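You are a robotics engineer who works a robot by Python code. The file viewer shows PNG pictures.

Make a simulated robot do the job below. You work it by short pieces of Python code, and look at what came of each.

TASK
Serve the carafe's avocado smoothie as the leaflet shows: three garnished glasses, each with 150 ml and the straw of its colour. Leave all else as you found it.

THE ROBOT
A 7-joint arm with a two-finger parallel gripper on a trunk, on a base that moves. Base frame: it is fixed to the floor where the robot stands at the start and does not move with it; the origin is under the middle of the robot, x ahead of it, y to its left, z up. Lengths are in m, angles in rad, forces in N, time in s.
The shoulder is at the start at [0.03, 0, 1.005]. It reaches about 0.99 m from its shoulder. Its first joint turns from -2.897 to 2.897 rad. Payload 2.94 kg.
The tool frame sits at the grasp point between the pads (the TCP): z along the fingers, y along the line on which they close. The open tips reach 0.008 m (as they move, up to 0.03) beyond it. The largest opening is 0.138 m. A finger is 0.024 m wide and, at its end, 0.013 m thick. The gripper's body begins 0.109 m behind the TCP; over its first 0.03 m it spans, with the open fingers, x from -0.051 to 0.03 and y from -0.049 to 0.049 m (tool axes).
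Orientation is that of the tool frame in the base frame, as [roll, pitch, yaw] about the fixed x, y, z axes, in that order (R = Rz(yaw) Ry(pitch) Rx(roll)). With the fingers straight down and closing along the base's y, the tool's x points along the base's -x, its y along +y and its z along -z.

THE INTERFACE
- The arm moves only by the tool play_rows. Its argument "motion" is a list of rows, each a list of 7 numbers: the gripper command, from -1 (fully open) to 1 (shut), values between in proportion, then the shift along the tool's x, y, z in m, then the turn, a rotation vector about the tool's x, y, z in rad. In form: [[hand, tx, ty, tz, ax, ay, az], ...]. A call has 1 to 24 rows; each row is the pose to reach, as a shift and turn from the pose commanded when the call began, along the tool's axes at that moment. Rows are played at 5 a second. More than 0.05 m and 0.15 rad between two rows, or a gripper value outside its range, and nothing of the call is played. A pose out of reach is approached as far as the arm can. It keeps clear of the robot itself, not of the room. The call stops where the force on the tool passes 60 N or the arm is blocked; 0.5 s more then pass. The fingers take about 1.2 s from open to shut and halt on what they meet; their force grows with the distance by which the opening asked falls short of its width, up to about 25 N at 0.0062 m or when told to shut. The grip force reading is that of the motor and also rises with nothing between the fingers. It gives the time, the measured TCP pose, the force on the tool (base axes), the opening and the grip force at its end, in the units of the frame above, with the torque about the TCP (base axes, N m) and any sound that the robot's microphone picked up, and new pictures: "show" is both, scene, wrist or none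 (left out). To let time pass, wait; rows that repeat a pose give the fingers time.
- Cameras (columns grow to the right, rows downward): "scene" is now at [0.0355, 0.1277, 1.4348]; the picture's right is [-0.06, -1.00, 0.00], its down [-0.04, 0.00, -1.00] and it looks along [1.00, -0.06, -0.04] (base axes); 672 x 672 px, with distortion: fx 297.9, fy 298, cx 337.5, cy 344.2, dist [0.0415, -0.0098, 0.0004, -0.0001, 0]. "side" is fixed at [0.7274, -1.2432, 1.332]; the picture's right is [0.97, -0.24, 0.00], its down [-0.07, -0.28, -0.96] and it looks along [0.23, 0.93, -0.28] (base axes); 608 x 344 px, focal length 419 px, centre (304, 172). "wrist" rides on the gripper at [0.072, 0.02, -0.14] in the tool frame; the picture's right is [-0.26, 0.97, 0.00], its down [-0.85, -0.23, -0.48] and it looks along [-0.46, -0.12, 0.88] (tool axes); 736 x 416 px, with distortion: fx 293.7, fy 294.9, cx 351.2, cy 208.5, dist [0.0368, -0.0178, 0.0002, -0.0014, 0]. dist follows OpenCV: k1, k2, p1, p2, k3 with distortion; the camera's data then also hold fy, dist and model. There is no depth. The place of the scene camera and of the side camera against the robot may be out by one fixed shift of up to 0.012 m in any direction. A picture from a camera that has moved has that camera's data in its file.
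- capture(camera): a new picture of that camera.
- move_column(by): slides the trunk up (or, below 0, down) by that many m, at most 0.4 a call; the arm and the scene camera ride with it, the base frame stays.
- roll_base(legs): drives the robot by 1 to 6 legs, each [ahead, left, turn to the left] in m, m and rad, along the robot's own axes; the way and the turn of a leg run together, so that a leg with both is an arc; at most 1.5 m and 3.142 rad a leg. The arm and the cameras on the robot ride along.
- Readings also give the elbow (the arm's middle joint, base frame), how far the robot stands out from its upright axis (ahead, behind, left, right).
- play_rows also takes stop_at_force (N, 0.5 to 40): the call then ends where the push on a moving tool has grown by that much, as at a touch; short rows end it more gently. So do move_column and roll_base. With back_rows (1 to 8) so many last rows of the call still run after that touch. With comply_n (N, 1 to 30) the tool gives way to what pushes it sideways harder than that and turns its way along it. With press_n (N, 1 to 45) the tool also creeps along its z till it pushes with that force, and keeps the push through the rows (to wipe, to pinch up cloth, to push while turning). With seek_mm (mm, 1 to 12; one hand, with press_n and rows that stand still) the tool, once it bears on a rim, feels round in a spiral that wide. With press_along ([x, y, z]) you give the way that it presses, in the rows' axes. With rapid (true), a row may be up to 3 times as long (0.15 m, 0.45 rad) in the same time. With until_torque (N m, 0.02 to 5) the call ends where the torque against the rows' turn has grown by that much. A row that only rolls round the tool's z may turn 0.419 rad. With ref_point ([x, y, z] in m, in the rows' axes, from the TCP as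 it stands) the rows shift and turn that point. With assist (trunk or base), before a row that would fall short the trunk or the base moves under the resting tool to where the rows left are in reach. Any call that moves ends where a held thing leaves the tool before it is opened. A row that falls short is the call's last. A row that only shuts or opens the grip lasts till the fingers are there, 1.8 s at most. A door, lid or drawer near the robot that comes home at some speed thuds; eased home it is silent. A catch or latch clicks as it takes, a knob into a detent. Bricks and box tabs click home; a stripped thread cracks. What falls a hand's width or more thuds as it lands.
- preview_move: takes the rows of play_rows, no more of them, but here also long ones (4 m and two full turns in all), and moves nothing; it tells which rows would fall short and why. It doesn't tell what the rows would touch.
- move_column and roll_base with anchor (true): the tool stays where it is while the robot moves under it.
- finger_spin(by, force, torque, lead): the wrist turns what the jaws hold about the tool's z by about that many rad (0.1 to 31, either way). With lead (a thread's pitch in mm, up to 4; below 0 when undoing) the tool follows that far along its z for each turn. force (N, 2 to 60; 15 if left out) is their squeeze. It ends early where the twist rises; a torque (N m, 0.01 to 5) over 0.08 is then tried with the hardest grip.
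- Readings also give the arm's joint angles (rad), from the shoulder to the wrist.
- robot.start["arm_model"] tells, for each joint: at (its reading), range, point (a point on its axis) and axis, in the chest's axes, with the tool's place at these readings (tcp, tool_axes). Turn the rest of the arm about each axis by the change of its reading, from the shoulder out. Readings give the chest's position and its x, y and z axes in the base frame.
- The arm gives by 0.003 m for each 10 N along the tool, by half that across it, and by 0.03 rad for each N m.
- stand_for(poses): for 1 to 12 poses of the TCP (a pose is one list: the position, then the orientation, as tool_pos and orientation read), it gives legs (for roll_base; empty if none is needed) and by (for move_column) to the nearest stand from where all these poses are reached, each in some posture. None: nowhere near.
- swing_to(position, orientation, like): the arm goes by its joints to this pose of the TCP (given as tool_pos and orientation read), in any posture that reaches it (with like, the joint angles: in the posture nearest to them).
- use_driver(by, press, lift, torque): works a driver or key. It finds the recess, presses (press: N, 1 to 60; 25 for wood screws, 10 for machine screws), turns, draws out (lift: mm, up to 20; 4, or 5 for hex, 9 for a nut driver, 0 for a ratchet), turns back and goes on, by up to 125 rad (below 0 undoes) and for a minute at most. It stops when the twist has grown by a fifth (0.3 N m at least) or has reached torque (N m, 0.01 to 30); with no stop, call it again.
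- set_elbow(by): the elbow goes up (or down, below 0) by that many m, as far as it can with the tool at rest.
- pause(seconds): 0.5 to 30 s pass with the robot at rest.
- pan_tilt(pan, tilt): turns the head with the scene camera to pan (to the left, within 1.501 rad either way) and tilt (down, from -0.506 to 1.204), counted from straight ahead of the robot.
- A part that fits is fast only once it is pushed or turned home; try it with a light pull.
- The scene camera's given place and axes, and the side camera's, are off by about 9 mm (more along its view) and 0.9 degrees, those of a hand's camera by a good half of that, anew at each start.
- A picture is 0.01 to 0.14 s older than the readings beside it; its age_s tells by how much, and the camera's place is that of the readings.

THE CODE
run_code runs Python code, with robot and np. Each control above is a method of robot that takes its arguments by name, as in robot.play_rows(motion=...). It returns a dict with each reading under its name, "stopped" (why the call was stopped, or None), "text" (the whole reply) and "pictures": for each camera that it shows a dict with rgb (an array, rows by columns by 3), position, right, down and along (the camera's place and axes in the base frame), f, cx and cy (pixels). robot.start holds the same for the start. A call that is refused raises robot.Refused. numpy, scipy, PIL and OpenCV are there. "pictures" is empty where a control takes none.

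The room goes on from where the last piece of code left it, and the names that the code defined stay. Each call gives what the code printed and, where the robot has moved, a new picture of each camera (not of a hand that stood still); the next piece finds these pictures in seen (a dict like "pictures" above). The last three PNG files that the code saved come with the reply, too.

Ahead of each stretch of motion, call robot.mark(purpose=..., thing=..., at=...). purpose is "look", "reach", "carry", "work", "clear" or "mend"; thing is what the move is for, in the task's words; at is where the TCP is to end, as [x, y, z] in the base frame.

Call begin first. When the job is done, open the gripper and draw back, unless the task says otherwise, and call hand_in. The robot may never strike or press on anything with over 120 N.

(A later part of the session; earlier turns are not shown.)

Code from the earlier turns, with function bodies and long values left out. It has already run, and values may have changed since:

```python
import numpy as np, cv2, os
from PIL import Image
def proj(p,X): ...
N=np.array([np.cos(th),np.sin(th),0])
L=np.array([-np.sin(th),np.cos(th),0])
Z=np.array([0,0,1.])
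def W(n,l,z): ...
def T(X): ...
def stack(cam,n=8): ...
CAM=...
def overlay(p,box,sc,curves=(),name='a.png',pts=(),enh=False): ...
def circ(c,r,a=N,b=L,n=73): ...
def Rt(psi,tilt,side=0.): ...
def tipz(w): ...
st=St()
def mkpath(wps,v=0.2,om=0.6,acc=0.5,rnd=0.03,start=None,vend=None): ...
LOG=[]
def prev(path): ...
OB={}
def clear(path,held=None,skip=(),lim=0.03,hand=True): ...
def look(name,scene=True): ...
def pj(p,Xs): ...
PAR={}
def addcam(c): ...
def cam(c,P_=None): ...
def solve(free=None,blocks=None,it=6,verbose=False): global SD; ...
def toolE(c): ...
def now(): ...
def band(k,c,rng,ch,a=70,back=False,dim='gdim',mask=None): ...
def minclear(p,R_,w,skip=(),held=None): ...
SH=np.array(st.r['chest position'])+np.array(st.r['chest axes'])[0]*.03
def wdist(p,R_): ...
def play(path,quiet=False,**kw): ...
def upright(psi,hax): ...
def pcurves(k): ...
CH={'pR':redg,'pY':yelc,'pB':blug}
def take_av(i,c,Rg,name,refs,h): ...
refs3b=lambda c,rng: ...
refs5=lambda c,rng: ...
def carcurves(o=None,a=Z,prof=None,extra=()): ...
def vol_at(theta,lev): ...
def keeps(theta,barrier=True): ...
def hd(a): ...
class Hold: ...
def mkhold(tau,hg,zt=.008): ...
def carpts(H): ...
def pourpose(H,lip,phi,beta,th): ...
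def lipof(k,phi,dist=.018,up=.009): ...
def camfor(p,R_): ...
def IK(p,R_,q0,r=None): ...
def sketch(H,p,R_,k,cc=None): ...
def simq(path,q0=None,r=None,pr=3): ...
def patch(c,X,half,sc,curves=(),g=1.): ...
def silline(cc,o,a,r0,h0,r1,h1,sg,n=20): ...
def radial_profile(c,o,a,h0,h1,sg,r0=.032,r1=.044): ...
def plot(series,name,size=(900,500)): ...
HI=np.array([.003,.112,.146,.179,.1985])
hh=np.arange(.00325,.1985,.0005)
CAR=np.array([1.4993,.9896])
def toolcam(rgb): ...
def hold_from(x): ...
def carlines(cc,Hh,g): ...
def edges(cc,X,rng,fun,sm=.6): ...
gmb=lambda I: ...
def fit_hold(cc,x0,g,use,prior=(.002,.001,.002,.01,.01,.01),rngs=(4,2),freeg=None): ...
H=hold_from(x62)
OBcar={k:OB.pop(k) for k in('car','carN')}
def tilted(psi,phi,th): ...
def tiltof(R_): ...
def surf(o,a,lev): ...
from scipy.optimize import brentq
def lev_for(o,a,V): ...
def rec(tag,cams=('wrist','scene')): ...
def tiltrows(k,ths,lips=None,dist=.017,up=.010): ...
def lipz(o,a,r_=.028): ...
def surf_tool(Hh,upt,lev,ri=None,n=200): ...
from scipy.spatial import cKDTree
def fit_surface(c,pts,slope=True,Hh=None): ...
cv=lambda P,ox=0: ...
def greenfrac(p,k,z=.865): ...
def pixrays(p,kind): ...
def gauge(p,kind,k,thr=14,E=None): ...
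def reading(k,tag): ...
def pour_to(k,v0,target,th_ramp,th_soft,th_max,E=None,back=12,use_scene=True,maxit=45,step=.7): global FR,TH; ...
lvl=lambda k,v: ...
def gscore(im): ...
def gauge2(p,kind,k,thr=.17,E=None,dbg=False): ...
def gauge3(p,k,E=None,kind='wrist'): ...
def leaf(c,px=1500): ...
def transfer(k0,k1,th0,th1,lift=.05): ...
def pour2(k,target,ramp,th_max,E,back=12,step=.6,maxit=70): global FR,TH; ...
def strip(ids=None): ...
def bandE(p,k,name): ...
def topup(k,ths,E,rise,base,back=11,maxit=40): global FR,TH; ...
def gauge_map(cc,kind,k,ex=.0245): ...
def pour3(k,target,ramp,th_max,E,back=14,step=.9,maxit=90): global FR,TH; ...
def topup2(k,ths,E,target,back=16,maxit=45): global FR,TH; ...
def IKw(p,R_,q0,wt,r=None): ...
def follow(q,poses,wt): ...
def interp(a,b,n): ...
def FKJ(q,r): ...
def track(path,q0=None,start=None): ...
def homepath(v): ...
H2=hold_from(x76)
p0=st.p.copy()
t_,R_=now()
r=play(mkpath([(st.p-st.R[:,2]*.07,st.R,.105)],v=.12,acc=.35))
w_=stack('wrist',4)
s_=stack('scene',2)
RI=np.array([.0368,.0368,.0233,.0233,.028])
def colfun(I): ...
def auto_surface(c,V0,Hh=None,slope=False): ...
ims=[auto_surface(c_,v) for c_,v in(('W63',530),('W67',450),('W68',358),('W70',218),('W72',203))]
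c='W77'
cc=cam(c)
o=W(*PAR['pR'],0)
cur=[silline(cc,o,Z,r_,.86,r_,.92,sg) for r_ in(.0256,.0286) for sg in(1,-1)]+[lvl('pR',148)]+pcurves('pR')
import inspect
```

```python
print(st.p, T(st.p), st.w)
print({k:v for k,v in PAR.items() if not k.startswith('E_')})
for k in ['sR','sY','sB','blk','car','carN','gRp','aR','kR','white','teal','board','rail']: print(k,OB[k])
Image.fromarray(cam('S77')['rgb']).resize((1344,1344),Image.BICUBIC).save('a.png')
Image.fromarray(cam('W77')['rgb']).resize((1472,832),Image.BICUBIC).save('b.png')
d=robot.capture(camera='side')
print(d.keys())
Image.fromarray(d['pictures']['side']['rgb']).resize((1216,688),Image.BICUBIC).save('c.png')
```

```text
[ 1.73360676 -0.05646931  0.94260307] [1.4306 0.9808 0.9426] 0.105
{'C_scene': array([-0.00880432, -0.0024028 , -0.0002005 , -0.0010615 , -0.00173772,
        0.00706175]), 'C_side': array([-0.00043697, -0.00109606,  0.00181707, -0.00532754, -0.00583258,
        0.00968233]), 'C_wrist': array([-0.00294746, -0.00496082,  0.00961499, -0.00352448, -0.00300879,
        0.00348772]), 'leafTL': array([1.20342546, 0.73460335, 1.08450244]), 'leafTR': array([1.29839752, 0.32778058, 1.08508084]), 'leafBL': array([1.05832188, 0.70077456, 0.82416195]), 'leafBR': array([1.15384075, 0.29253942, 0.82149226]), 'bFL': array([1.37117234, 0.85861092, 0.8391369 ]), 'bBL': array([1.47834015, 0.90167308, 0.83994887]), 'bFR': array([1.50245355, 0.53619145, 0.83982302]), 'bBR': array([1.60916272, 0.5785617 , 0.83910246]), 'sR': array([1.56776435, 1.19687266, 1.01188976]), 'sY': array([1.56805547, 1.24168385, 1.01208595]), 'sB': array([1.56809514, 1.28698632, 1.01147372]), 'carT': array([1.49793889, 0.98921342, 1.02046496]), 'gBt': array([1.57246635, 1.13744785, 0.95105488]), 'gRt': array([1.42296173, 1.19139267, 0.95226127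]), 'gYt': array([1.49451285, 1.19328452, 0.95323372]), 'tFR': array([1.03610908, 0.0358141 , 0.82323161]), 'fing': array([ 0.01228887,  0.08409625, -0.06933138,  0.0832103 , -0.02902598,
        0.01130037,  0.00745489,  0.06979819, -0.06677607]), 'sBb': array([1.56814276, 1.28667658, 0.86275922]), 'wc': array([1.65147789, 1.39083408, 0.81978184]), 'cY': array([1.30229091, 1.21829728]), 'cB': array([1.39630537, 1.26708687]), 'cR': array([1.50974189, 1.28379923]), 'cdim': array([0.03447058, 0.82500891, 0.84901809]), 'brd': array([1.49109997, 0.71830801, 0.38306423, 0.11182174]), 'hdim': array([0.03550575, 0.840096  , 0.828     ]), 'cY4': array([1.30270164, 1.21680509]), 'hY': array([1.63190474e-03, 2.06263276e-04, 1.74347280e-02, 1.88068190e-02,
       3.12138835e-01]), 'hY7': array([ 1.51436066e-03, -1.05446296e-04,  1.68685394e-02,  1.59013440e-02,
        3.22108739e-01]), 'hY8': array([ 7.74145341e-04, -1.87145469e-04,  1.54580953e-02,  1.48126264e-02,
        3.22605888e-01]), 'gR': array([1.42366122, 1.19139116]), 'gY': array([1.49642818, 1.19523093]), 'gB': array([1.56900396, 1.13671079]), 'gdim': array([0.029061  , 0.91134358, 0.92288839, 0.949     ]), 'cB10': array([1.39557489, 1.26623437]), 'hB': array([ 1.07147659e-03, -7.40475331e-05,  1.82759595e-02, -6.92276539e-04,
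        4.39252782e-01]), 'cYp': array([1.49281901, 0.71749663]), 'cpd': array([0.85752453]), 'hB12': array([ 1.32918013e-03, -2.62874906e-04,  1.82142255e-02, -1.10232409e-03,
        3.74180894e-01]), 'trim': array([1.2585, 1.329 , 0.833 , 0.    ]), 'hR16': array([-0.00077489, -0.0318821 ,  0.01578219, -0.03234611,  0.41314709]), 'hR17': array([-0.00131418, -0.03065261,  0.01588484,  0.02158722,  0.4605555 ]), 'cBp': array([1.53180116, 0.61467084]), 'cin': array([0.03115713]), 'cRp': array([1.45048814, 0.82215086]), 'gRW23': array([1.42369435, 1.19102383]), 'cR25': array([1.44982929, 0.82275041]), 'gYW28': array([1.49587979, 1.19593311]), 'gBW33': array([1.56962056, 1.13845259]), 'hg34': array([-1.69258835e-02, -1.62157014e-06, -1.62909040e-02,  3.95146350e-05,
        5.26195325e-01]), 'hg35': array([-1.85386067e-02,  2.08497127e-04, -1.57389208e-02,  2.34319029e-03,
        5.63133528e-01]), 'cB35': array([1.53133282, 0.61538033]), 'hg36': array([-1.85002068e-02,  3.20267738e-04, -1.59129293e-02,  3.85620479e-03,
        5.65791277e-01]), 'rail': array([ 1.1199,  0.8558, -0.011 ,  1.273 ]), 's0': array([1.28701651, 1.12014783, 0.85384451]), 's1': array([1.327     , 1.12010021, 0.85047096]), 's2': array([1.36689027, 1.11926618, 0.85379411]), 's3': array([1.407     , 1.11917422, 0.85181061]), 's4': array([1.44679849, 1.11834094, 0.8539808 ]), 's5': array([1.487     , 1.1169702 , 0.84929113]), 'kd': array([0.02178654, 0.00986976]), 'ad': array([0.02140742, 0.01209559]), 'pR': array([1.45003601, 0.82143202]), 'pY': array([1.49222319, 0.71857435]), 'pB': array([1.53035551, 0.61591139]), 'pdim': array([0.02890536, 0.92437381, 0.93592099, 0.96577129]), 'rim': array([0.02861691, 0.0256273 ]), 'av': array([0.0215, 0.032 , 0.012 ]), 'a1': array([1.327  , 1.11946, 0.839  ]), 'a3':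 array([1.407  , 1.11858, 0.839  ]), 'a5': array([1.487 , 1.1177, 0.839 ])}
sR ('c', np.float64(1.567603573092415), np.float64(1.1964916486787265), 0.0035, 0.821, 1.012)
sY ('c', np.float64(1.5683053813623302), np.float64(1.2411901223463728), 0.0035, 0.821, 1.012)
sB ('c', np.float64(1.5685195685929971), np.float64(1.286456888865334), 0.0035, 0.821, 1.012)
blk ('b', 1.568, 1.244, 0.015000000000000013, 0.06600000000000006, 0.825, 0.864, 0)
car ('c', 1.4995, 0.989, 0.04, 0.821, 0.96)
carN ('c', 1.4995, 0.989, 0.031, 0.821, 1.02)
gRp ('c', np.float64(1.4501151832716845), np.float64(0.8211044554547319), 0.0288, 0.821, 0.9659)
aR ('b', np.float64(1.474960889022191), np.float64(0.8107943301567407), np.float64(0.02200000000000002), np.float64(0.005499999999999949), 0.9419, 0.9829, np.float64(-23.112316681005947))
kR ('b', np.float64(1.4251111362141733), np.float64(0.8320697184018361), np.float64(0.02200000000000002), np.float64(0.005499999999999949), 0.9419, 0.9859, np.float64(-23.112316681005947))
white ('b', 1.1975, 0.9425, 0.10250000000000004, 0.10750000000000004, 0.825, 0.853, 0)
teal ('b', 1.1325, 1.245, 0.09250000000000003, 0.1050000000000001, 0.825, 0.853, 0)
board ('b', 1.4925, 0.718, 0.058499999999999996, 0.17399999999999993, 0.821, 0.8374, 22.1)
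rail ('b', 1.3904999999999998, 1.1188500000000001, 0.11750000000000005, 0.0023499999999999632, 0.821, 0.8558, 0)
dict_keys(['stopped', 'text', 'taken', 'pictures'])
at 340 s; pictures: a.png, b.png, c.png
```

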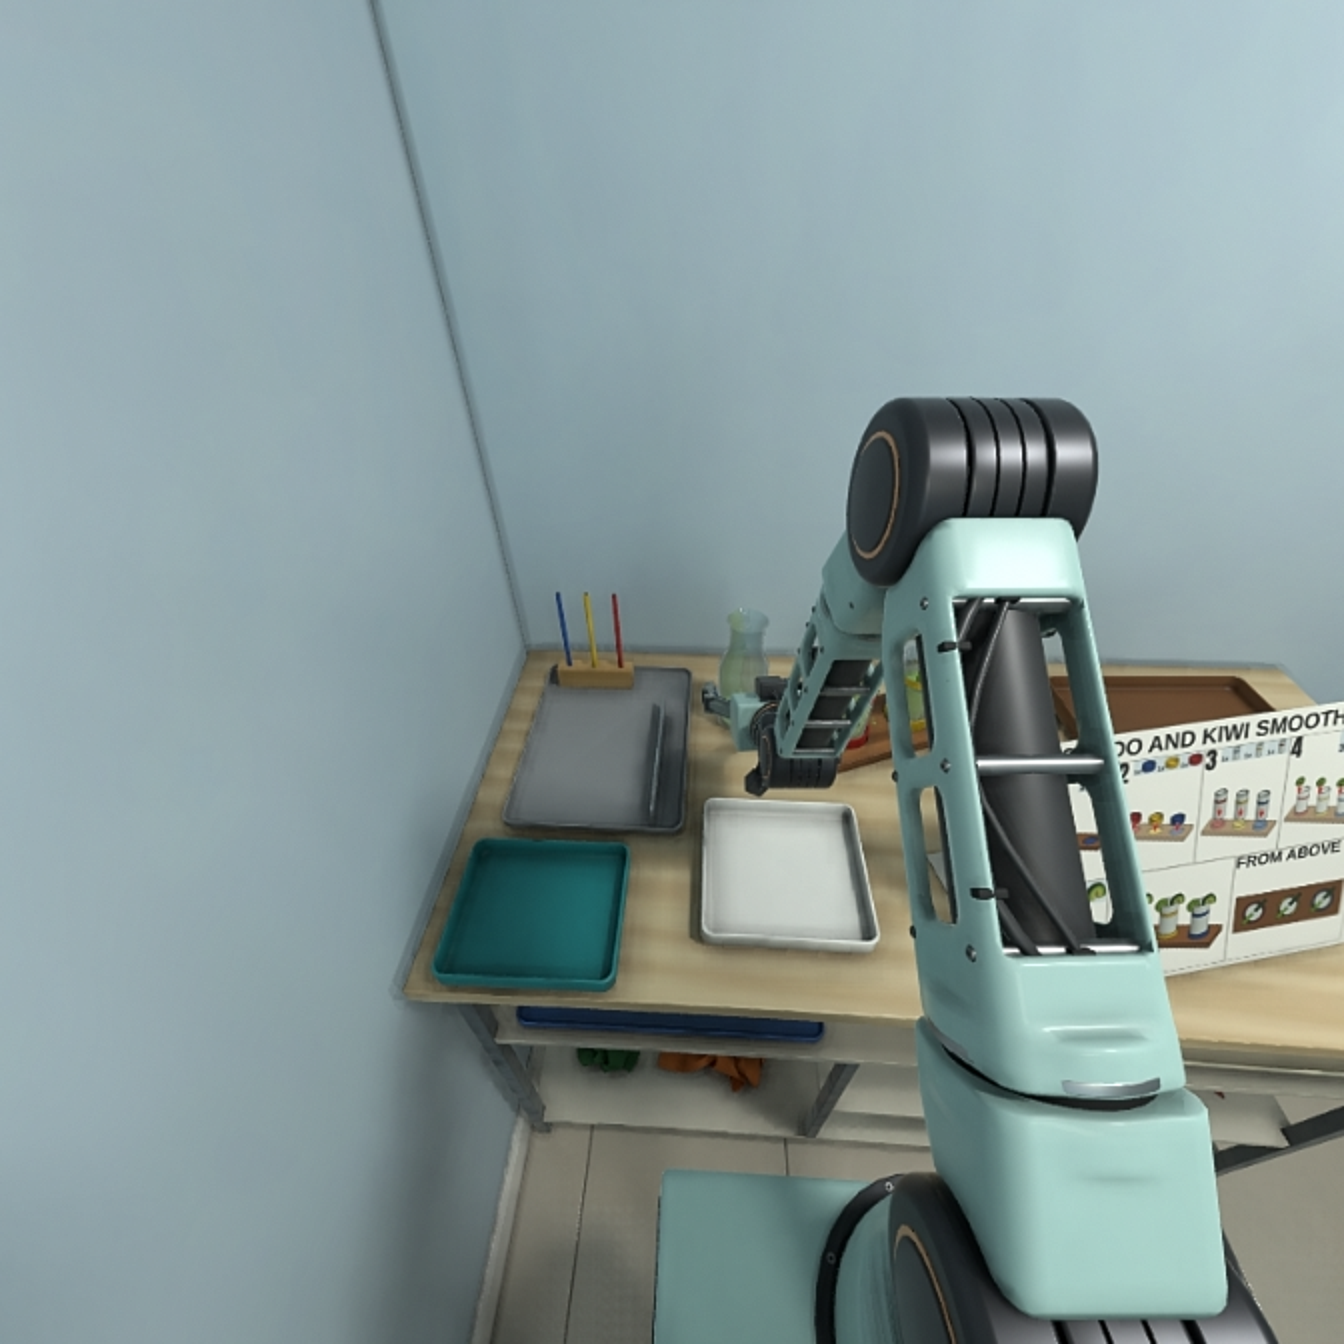

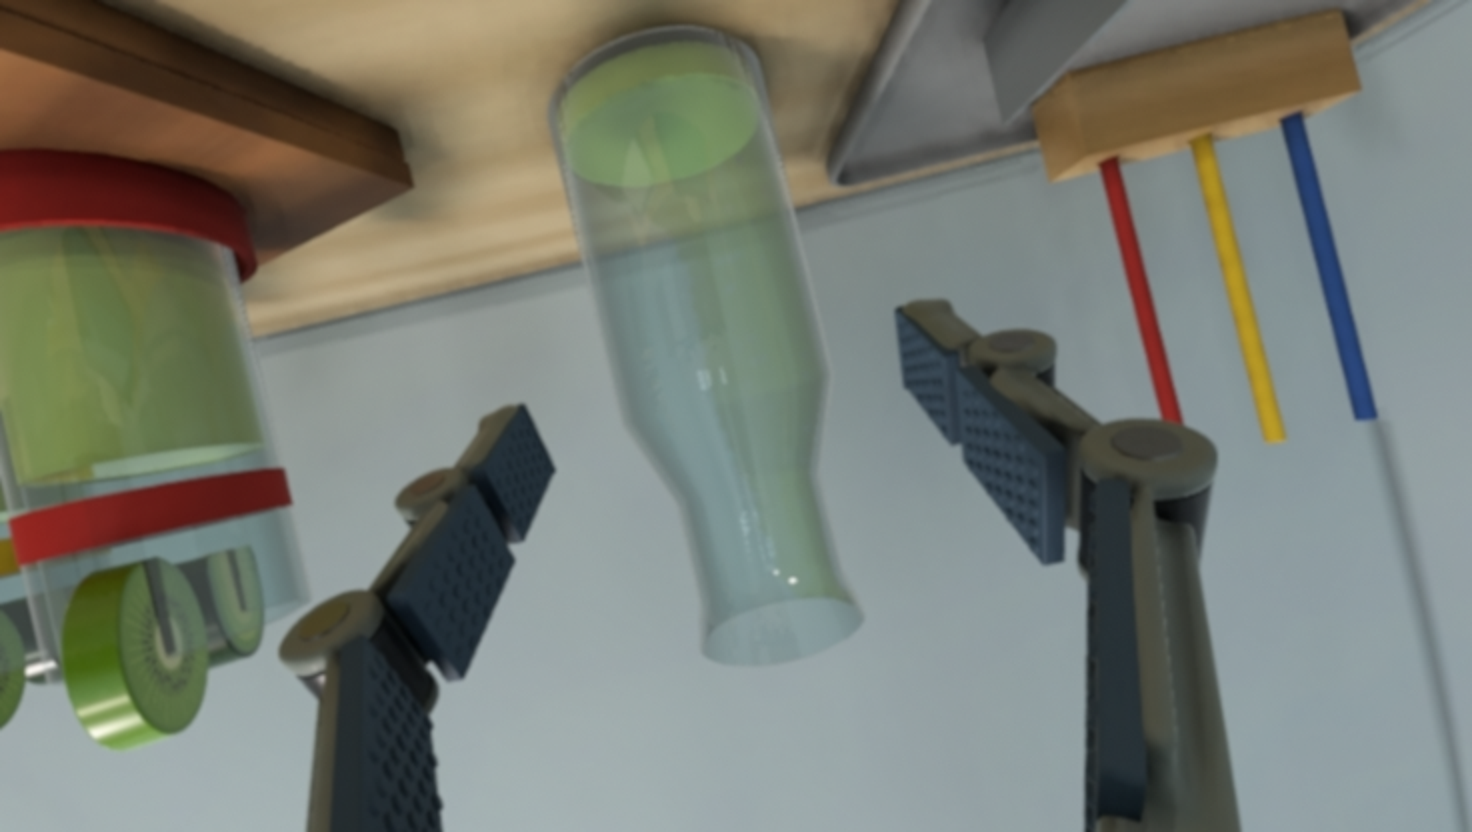

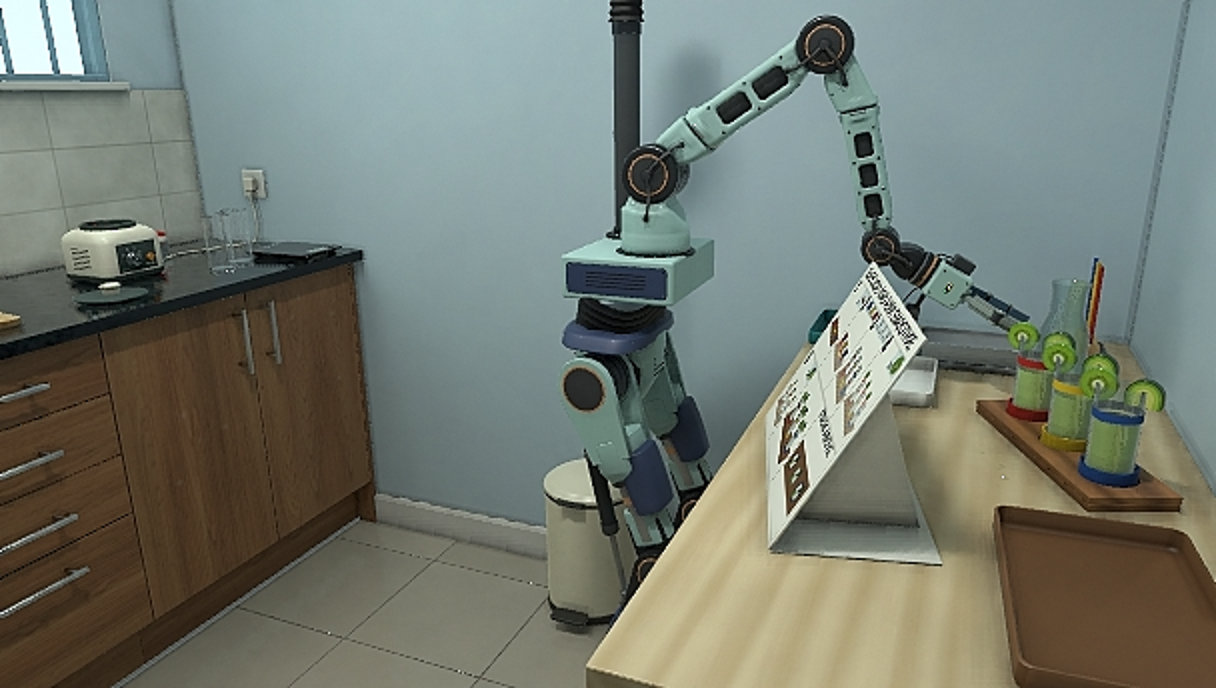

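```python
import glob
print(sorted(glob.glob('*.png'))[:100])
def leaf(c,name,Wd=1500):
    p=cam(c); TL,TR,BL,BR=[W(*PAR[k]) for k in('leafTL','leafTR','leafBL','leafBR')]
    H=int(Wd*np.linalg.norm(TL-BL)/np.linalg.norm(TL-TR))
    u,v=np.meshgrid(np.linspace(0,1,Wd),np.linspace(0,1,H))
    X=(TL*(1-u[...,None])+TR*u[...,None])*(1-v[...,None])+(BL*(1-u[...,None])+BR*u[...,None])*v[...,None]
    uv=proj(p,X.reshape(-1,3)).reshape(H,Wd,2).astype(np.float32)
    im=cv2.remap(p['rgb'],uv[...,0],uv[...,1],cv2.INTER_CUBIC)
    Image.fromarray(im).save(name)
for c in ['S0','S1','S2','W0','W1','W2','W3','S3']:
    p=cam(c); print(c, T(p['position']), np.round(proj(p,np.array([W(*PAR[k]) for k in('leafTL','leafTR','leafBL','leafBR')]))))
```

```text
['a.png', 'b.png', 'c.png']
S0 [-0.0518  0.1313  1.4371] [[375. 406.]
 [474. 414.]
 [368. 476.]
 [478. 495.]]
S1 [0.7061 0.503  1.3571] [[221. 267.]
 [433. 246.]
 [250. 415.]
 [437. 384.]]
S2 [0.7823 1.0554 1.5446] [[509. 374.]
 [691. 348.]
 [505. 501.]
 [669. 471.]]
W0 [0.3049 0.1094 1.1972] [[477. 632.]
 [274. 630.]
 [462. 454.]
 [298. 441.]]
W1 [0.9907 0.2564 1.1961] [[-2988.   166.]
 [  554.   455.]
 [  771.   -11.]
 [  411.   171.]]
W2 [1.0731 0.8152 1.3868] [[313. 195.]
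 [ 64. 319.]
 [284.  57.]
 [110. 167.]]
W3 [1.159  1.1816 1.0444] [[-1.07686000e+05  1.14720000e+04]
 [-6.46275400e+06  7.59856000e+05]
 [ 5.74029455e+08  2.90839307e+08]
 [ 4.34757239e+08  9.25719840e+07]]
S3 [0.7819 1.0555 1.5443] [[509. 374.]
 [692. 347.]
 [505. 501.]
 [669. 471.]]
at 340 s; pictures: none, as the robot has not moved
```

```python
leaf('S1','a.png'); leaf('W2','b.png'); leaf('W1','c.png')
```

```text
at 340 s; pictures: a.png, b.png, c.png
```

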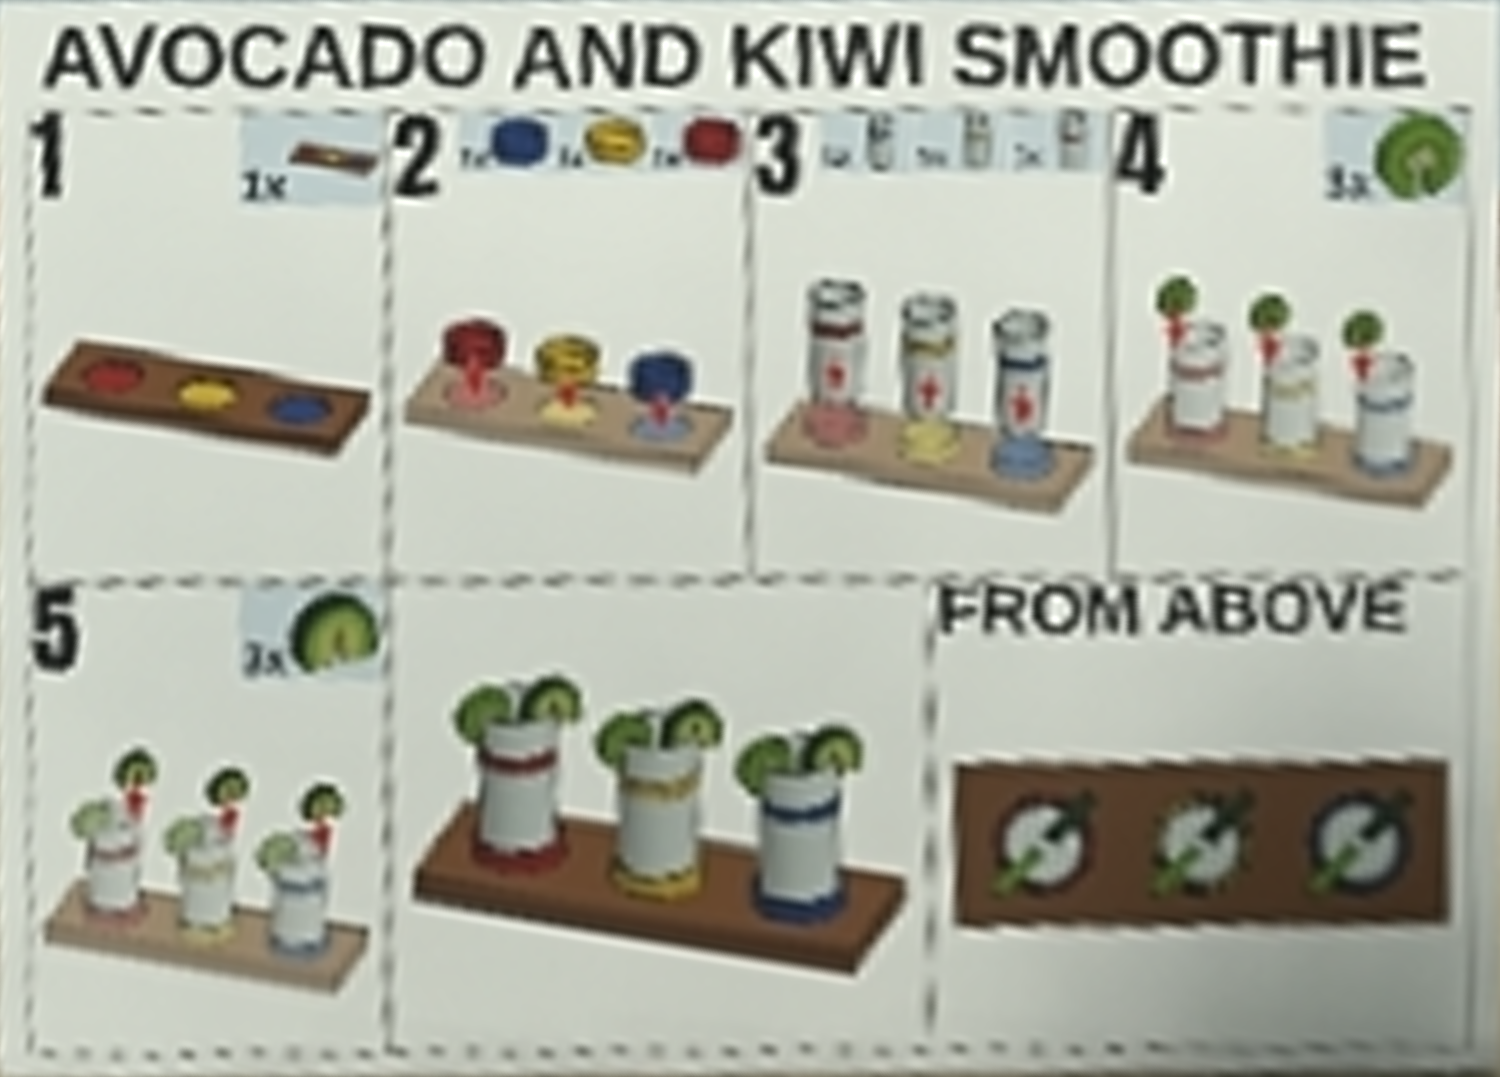

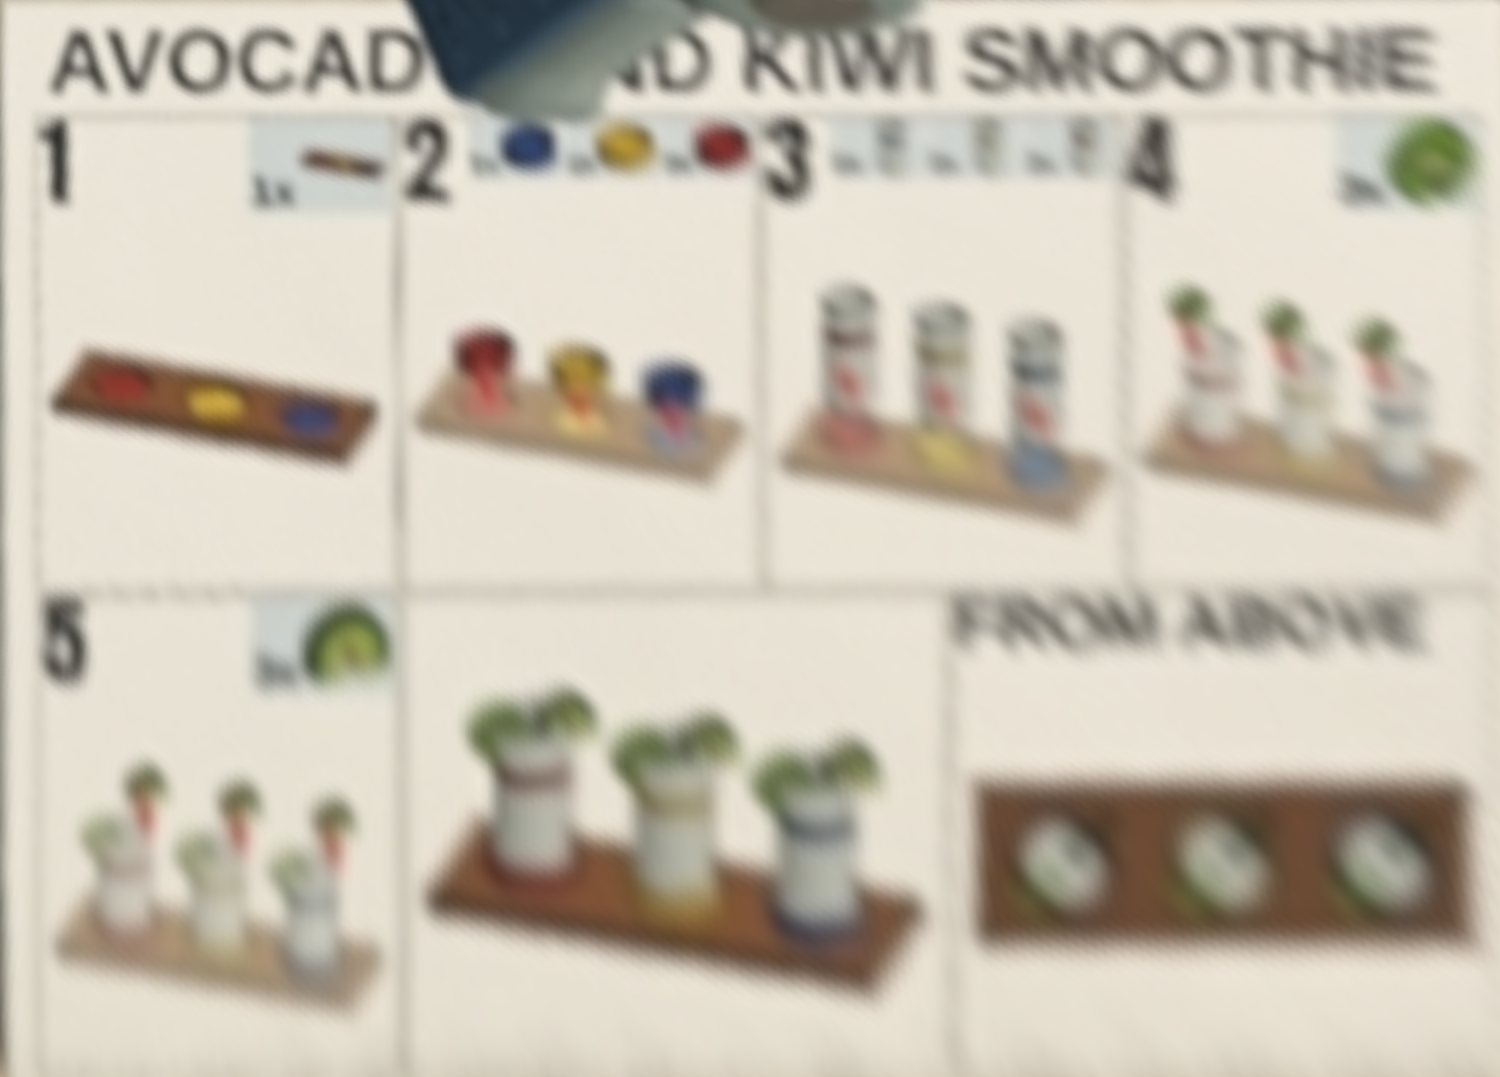

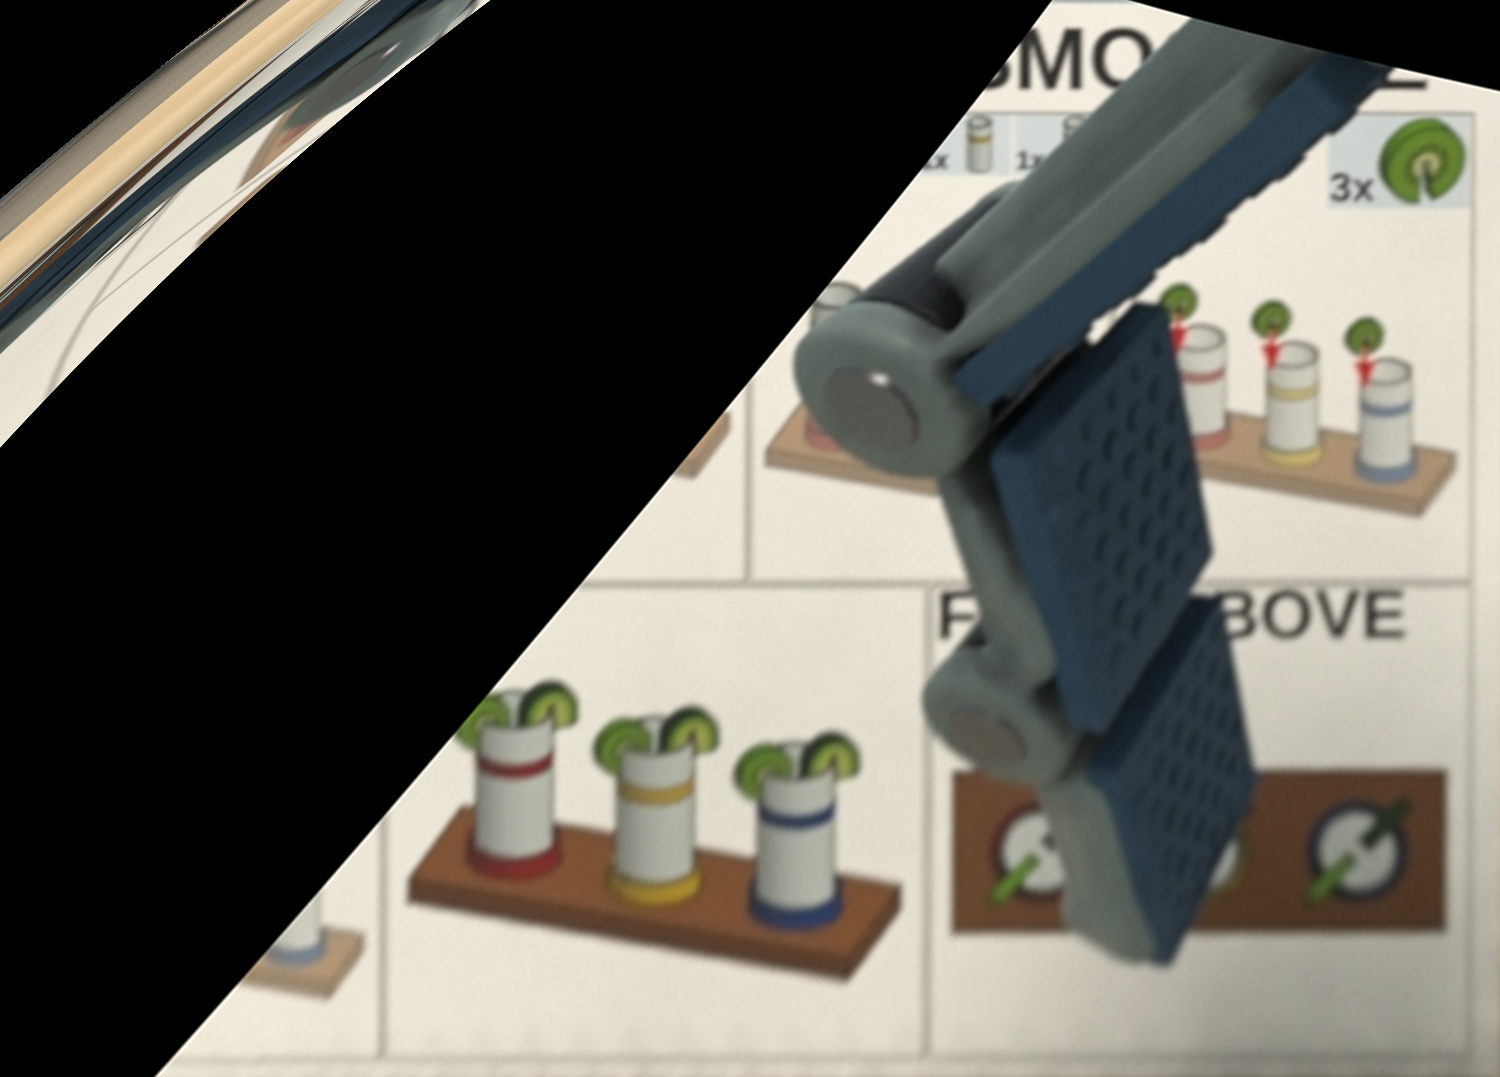

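```python
print(SH, T(SH))
SHt=T(SH)
def azim(n,l): return np.degrees(np.arctan2(l-SHt[1],n-SHt[0]))
HZ=0.014; DT=0.011
def sgrasp(S,tilt):
    psi=azim(S[0],S[1]); R_=Rt(psi,tilt); return W(*S)-DT*Z-R_[:,2]*HZ,R_,psi
for tilt in (40,45,50,55,60,65):
    print('tilt',tilt)
    for k in 'RYB':
        p,R_,psi=sgrasp(PAR['s'+k],tilt)
        q=track(mkpath([(p,R_,0.02)]))[-1]
        g=PAR['p'+k]; ps2=azim(*g); R2=Rt(ps2,tilt); p2=W(g[0],g[1],1.013)-R2[:,2]*HZ
        q2=track(mkpath([(p2,R2,0.02)]))[-1]; q3=track(mkpath([(p2+0.17*Z,R2,0.02)]))[-1]
        print(k,round(psi,1),wdist(p,R_),wdist(p+.05*Z,R_),q[[1,3,5]].round(2),minclear(p,R_,0.025,skip=('s'+k,)),'| glass',round(ps2,1),wdist(p2,R2),wdist(p2+.2*Z,R2),q2[[1,3,5]].round(2),q3[[1,3,5]].round(2),minclear(p2,R2,0.04))
```

```text
[1.172573 0.265169 1.192475] [0.788  0.9079 1.1925]
tilt 40
R 20.3 0.648 0.652 [1.   1.07 0.38] (np.float64(12.5), 'sY') | glass -7.4 0.485 0.54 [0.58 1.85 0.02] [0.33 1.68 0.43] (np.float64(18.1), 'kR')
Y 23.2 0.665 0.669 [1.07 0.95 0.44] (np.float64(4.0), 'sR') | glass -15.0 0.547 0.596 [0.71 1.6  0.13] [0.5  1.43 0.52] (np.float64(18.7), 'kY')
B 25.9 0.684 0.688 [1.15 0.79 0.52] (np.float64(3.9), 'sY') | glass -21.5 0.615 0.659 [0.88 1.27 0.3 ] [0.72 1.07 0.66] (np.float64(19.3), 'kB')
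tilt 45
R 20.3 0.629 0.632 [0.97 1.18 0.2 ] (np.float64(12.5), 'sY') | glass -7.4 0.466 0.516 [ 0.58  1.92 -0.14] [0.3  1.78 0.28] (np.float64(18.5), 'kR')
Y 23.2 0.646 0.649 [1.02 1.08 0.26] (np.float64(3.9), 'sR') | glass -15.0 0.527 0.572 [ 0.7   1.68 -0.03] [0.46 1.53 0.36] (np.float64(19.2), 'kY')
B 25.9 0.665 0.668 [1.09 0.95 0.33] (np.float64(3.8), 'sY') | glass -21.5 0.596 0.636 [0.86 1.37 0.13] [0.66 1.21 0.49] (np.float64(19.8), 'kB')
tilt 50
R 20.3 0.613 0.614 [0.95 1.28 0.04] (np.float64(12.5), 'sY') | glass -7.4 0.449 0.493 [ 0.59  1.98 -0.3 ] [0.28 1.86 0.12] (np.float64(19.1), 'kR')
Y 23.2 0.629 0.631 [1.   1.18 0.09] (np.float64(4.1), 'sR') | glass -15.0 0.51 0.55 [ 0.7   1.75 -0.18] [0.44 1.63 0.2 ] (np.float64(19.7), 'kY')
B 25.9 0.648 0.65 [1.06 1.07 0.15] (np.float64(3.8), 'sY') | glass -21.5 0.579 0.614 [ 0.85  1.45 -0.03] [0.63 1.33 0.32] (np.float64(20.4), 'kB')
tilt 55
R 20.3 0.598 0.598 [ 0.95  1.36 -0.13] (np.float64(12.5), 'sY') | glass -7.4 0.434 0.471 [ 0.61  2.04 -0.46] [ 0.27  1.94 -0.03] (np.float64(19.2), 'aR')
Y 23.2 0.615 0.615 [ 0.99  1.27 -0.08] (np.float64(4.0), 'sR') | glass -15.0 0.495 0.528 [ 0.71  1.81 -0.34] [0.42 1.72 0.04] (np.float64(20.2), 'aY')
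B 25.9 0.634 0.633 [ 1.04  1.16 -0.02] (np.float64(3.9), 'sY') | glass -21.5 0.564 0.593 [ 0.85  1.52 -0.19] [0.6  1.43 0.16] (np.float64(20.8), 'aB')
tilt 60
R 20.3 0.586 0.584 [ 0.96  1.42 -0.28] (np.float64(12.5), 'sY') | glass -7.4 0.422 0.451 [ 0.64  2.08 -0.62] [ 0.27  2.01 -0.19] (np.float64(19.4), 'aR')
Y 23.2 0.603 0.601 [ 1.    1.33 -0.24] (np.float64(3.9), 'sR') | glass -15.0 0.483 0.509 [ 0.74  1.86 -0.5 ] [ 0.42  1.79 -0.12] (np.float64(20.4), 'aY')
B 25.9 0.622 0.62 [ 1.05  1.23 -0.18] (np.float64(3.8), 'sY') | glass -21.5 0.551 0.574 [ 0.86  1.58 -0.35] [ 0.59  1.51 -0.01] (np.float64(21.1), 'aB')
tilt 65
R 20.3 0.577 0.573 [ 0.98  1.46 -0.43] (np.float64(12.5), 'sY') | glass -7.4 0.413 0.432 [ 0.68  2.11 -0.78] [ 0.29  2.07 -0.35] (np.float64(19.6), 'aR')
Y 23.2 0.593 0.59 [ 1.02  1.38 -0.39] (np.float64(3.9), 'sR') | glass -15.0 0.474 0.491 [ 0.77  1.89 -0.65] [ 0.43  1.86 -0.27] (np.float64(20.7), 'aY')
B 25.9 0.612 0.608 [ 1.06  1.28 -0.33] (np.float64(3.8), 'sY') | glass -21.5 0.542 0.557 [ 0.88  1.62 -0.5 ] [ 0.59  1.59 -0.16] (np.float64(21.5), 'aB')
at 340 s; pictures: none, as the robot has not moved
```

```python
def Paz(n,l,z,tilt,w=None,dpsi=0): return (W(n,l,z),Rt(azim(n,l)+dpsi,tilt),w)
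pg,Rg,psi=sgrasp(PAR['sR'],35)
pre=pg-0.05*Rg[:,2]
print(T(pg),T(pre),wdist(pg,Rg))
wps=[Paz(1.405,0.99,0.985,56,0.09),Paz(1.43,1.09,1.04,45,0.05),(pre,Rg,0.026)]
path=mkpath(wps,v=0.2,om=0.5,rnd=0.05)
clear(path); print(track(path).round(2)); prev(path)
```

```text
[1.5602 1.1941 1.0124] [1.5333 1.1841 1.0533] 0.669
clear: {'carN': (np.float64(16.0), 2.7, [-0.008, -0.045, 0.024]), 'sR': (np.float64(27.4), 9.0, [-0.008, -0.017, 0.026]), 'car': (np.float64(27.5), 1.7, [0.0, -0.046, 0.022])} rows 10
[[-0.06  0.8   0.06  2.09  0.01 -0.79 -0.05]
 [-0.08  0.7   0.07  2.12  0.03 -0.67 -0.06]
 [-0.11  0.62  0.07  2.09  0.06 -0.5  -0.09]
 [-0.17  0.58  0.06  2.02  0.1  -0.33 -0.11]
 [-0.23  0.57  0.03  1.91  0.13 -0.15 -0.14]
 [-0.3   0.61 -0.01  1.77  0.16  0.   -0.15]
 [-0.36  0.68 -0.06  1.6   0.16  0.16 -0.13]
 [-0.39  0.77 -0.09  1.39  0.16  0.32 -0.11]
 [-0.41  0.86 -0.1   1.19  0.15  0.47 -0.09]
 [-0.41  0.9  -0.11  1.09  0.15  0.54 -0.08]]
preview: every row is in reach
at 340 s; pictures: scene, wrist, side
```

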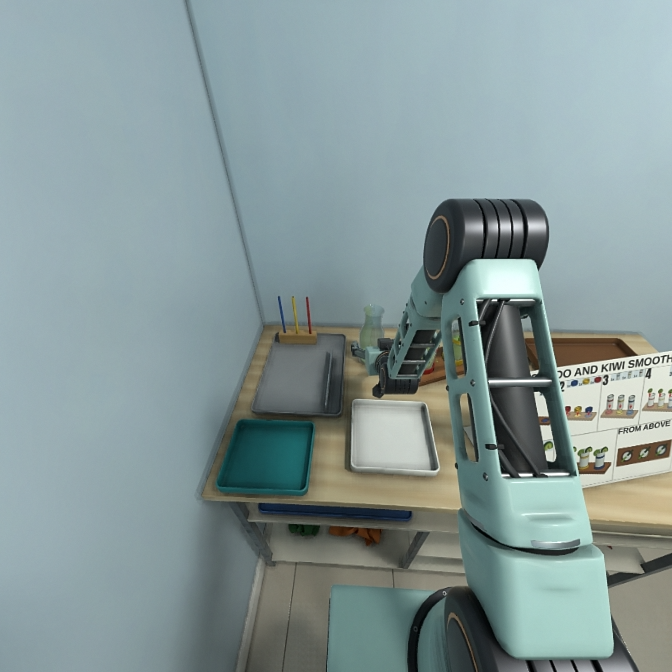

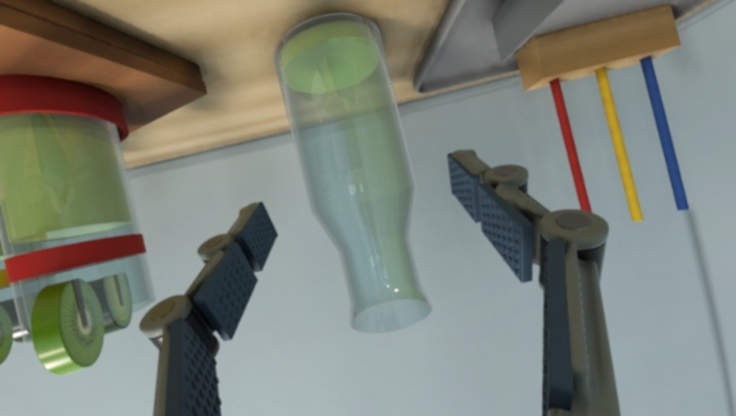

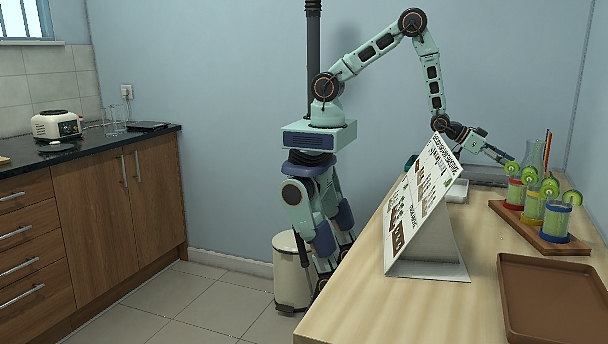

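```python
wps=[Paz(1.40,0.988,0.995,56,0.085),Paz(1.43,1.09,1.05,45,0.05),(pre,Rg,0.026)]
path=mkpath(wps,v=0.18,om=0.5,rnd=0.05)
clear(path)
robot.mark(purpose='reach',thing='red straw',at=pg.tolist())
play(path)
w,s_=look('78')
cur=[np.array([W(*PAR['s'+k]),W(PAR['s'+k][0],PAR['s'+k][1],0.862)]) for k in 'RYB']
overlay(cam('W78'),(200,0,600,330),3.5,cur,'a.png')
```

```text
clear: {'carN': (np.float64(18.6), 3.3, [-0.008, -0.043, 0.025]), 'sR': (np.float64(27.4), 10.0, [-0.008, -0.017, 0.026])} rows 11
t 342.7 | tcp [1.53   1.1841 1.0532] | F [-0.3, -0.2, 0.5] | M [-0.02, 0.01, -0.01] | w 0.026 0.1 | q [-0.407, 0.897, -0.099, 1.101, 0.134, 0.541, -0.077] | elbow [1.0677 1.0253 1.3899] []
camtool-cmd mm [-3.1 -0.5 -0.5] [0.01 0.27 0.19]
at 343 s; pictures: scene, wrist, side, a.png
```

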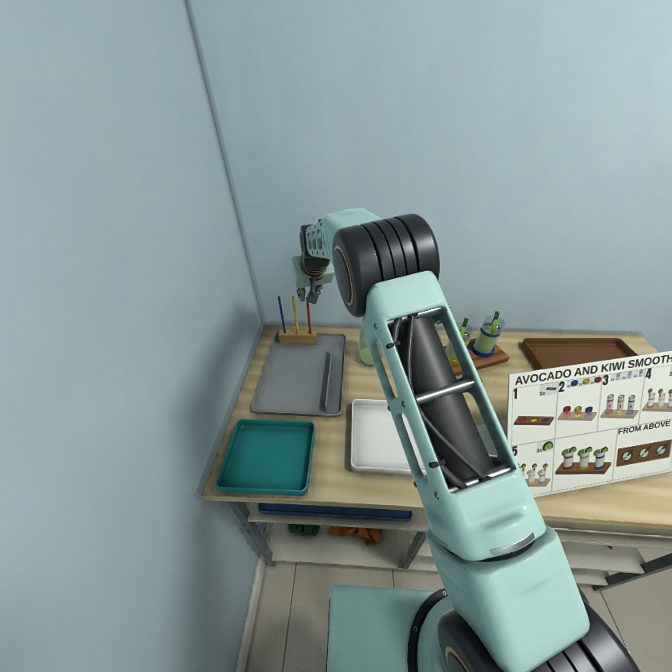

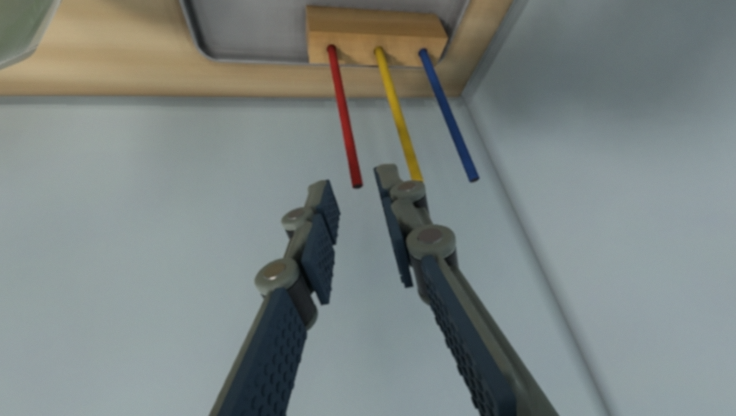

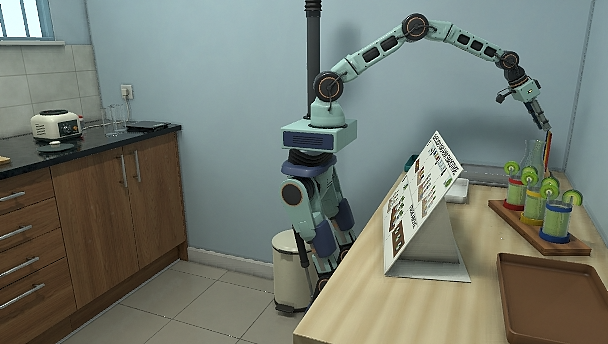

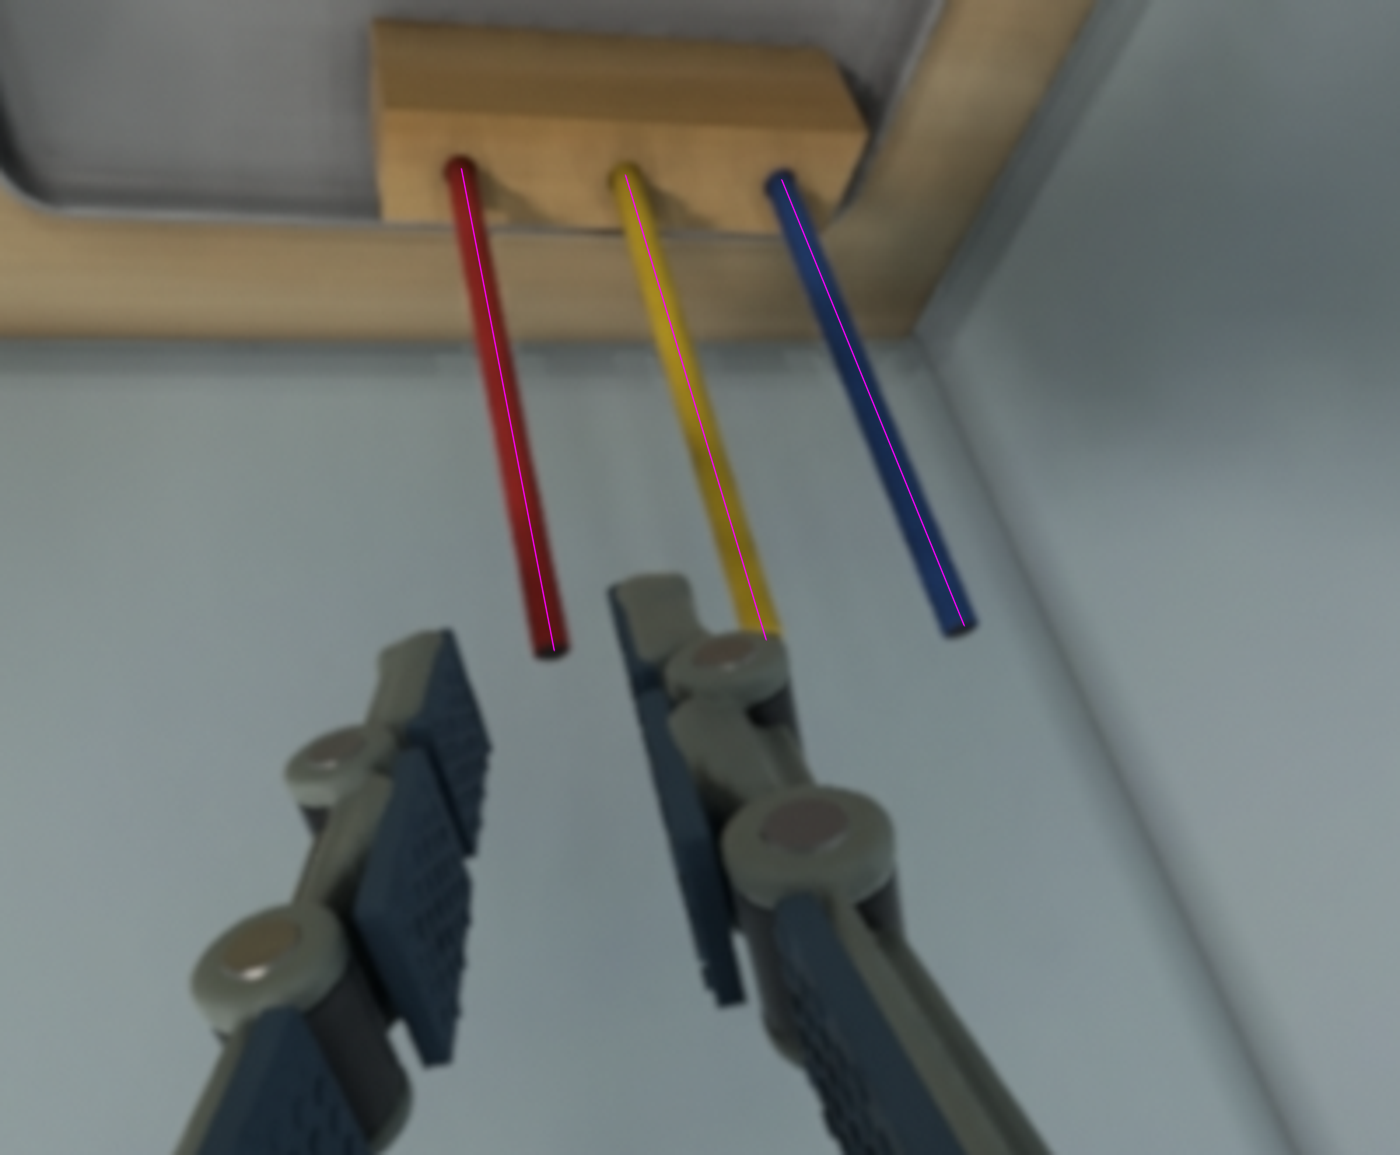

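```python
pg2=pg-0.0006*Rg[:,1]
path=mkpath([(pg2,Rg,0.02)],v=0.08,acc=0.25)
clear(path,skip=('sR',))
robot.mark(purpose='reach',thing='red straw',at=pg2.tolist())
r=play(path)
err=(np.array(r['tool_pos'])-pg2)@Rg
print('err tool mm',(err*1000).round(1))
if abs(err[1])<0.0012 and abs(err[0])<0.005:
    play([(pg2,Rg,0.010),(pg2,Rg,0.0035),(pg2,Rg,0.0035),(pg2,Rg,0.0035)])
w,s_=look('79',scene=False)
overlay(cam('W79'),(200,0,600,330),3.5,cur,'a.png')
```

```text
clear: {'sY': (np.float64(15.7), 3.0, [-0.008, 0.019, 0.025])} rows 4
t 344.2 | tcp [1.5566 1.1966 1.0133] | F [-0.5, 0.0, -0.6] | M [0.01, 0.0, 0.0] | w 0.0204 0.0 | q [-0.394, 1.045, -0.091, 0.941, 0.138, 0.548, -0.073] | elbow [1.0967 1.0331 1.3413] []
err tool mm [ 1.5  4.2 -2.2]
camtool-cmd mm [-3.9  0.9 -3.4] [0.36 0.06 0.2 ]
at 344 s; pictures: scene, wrist, side, a.png
```

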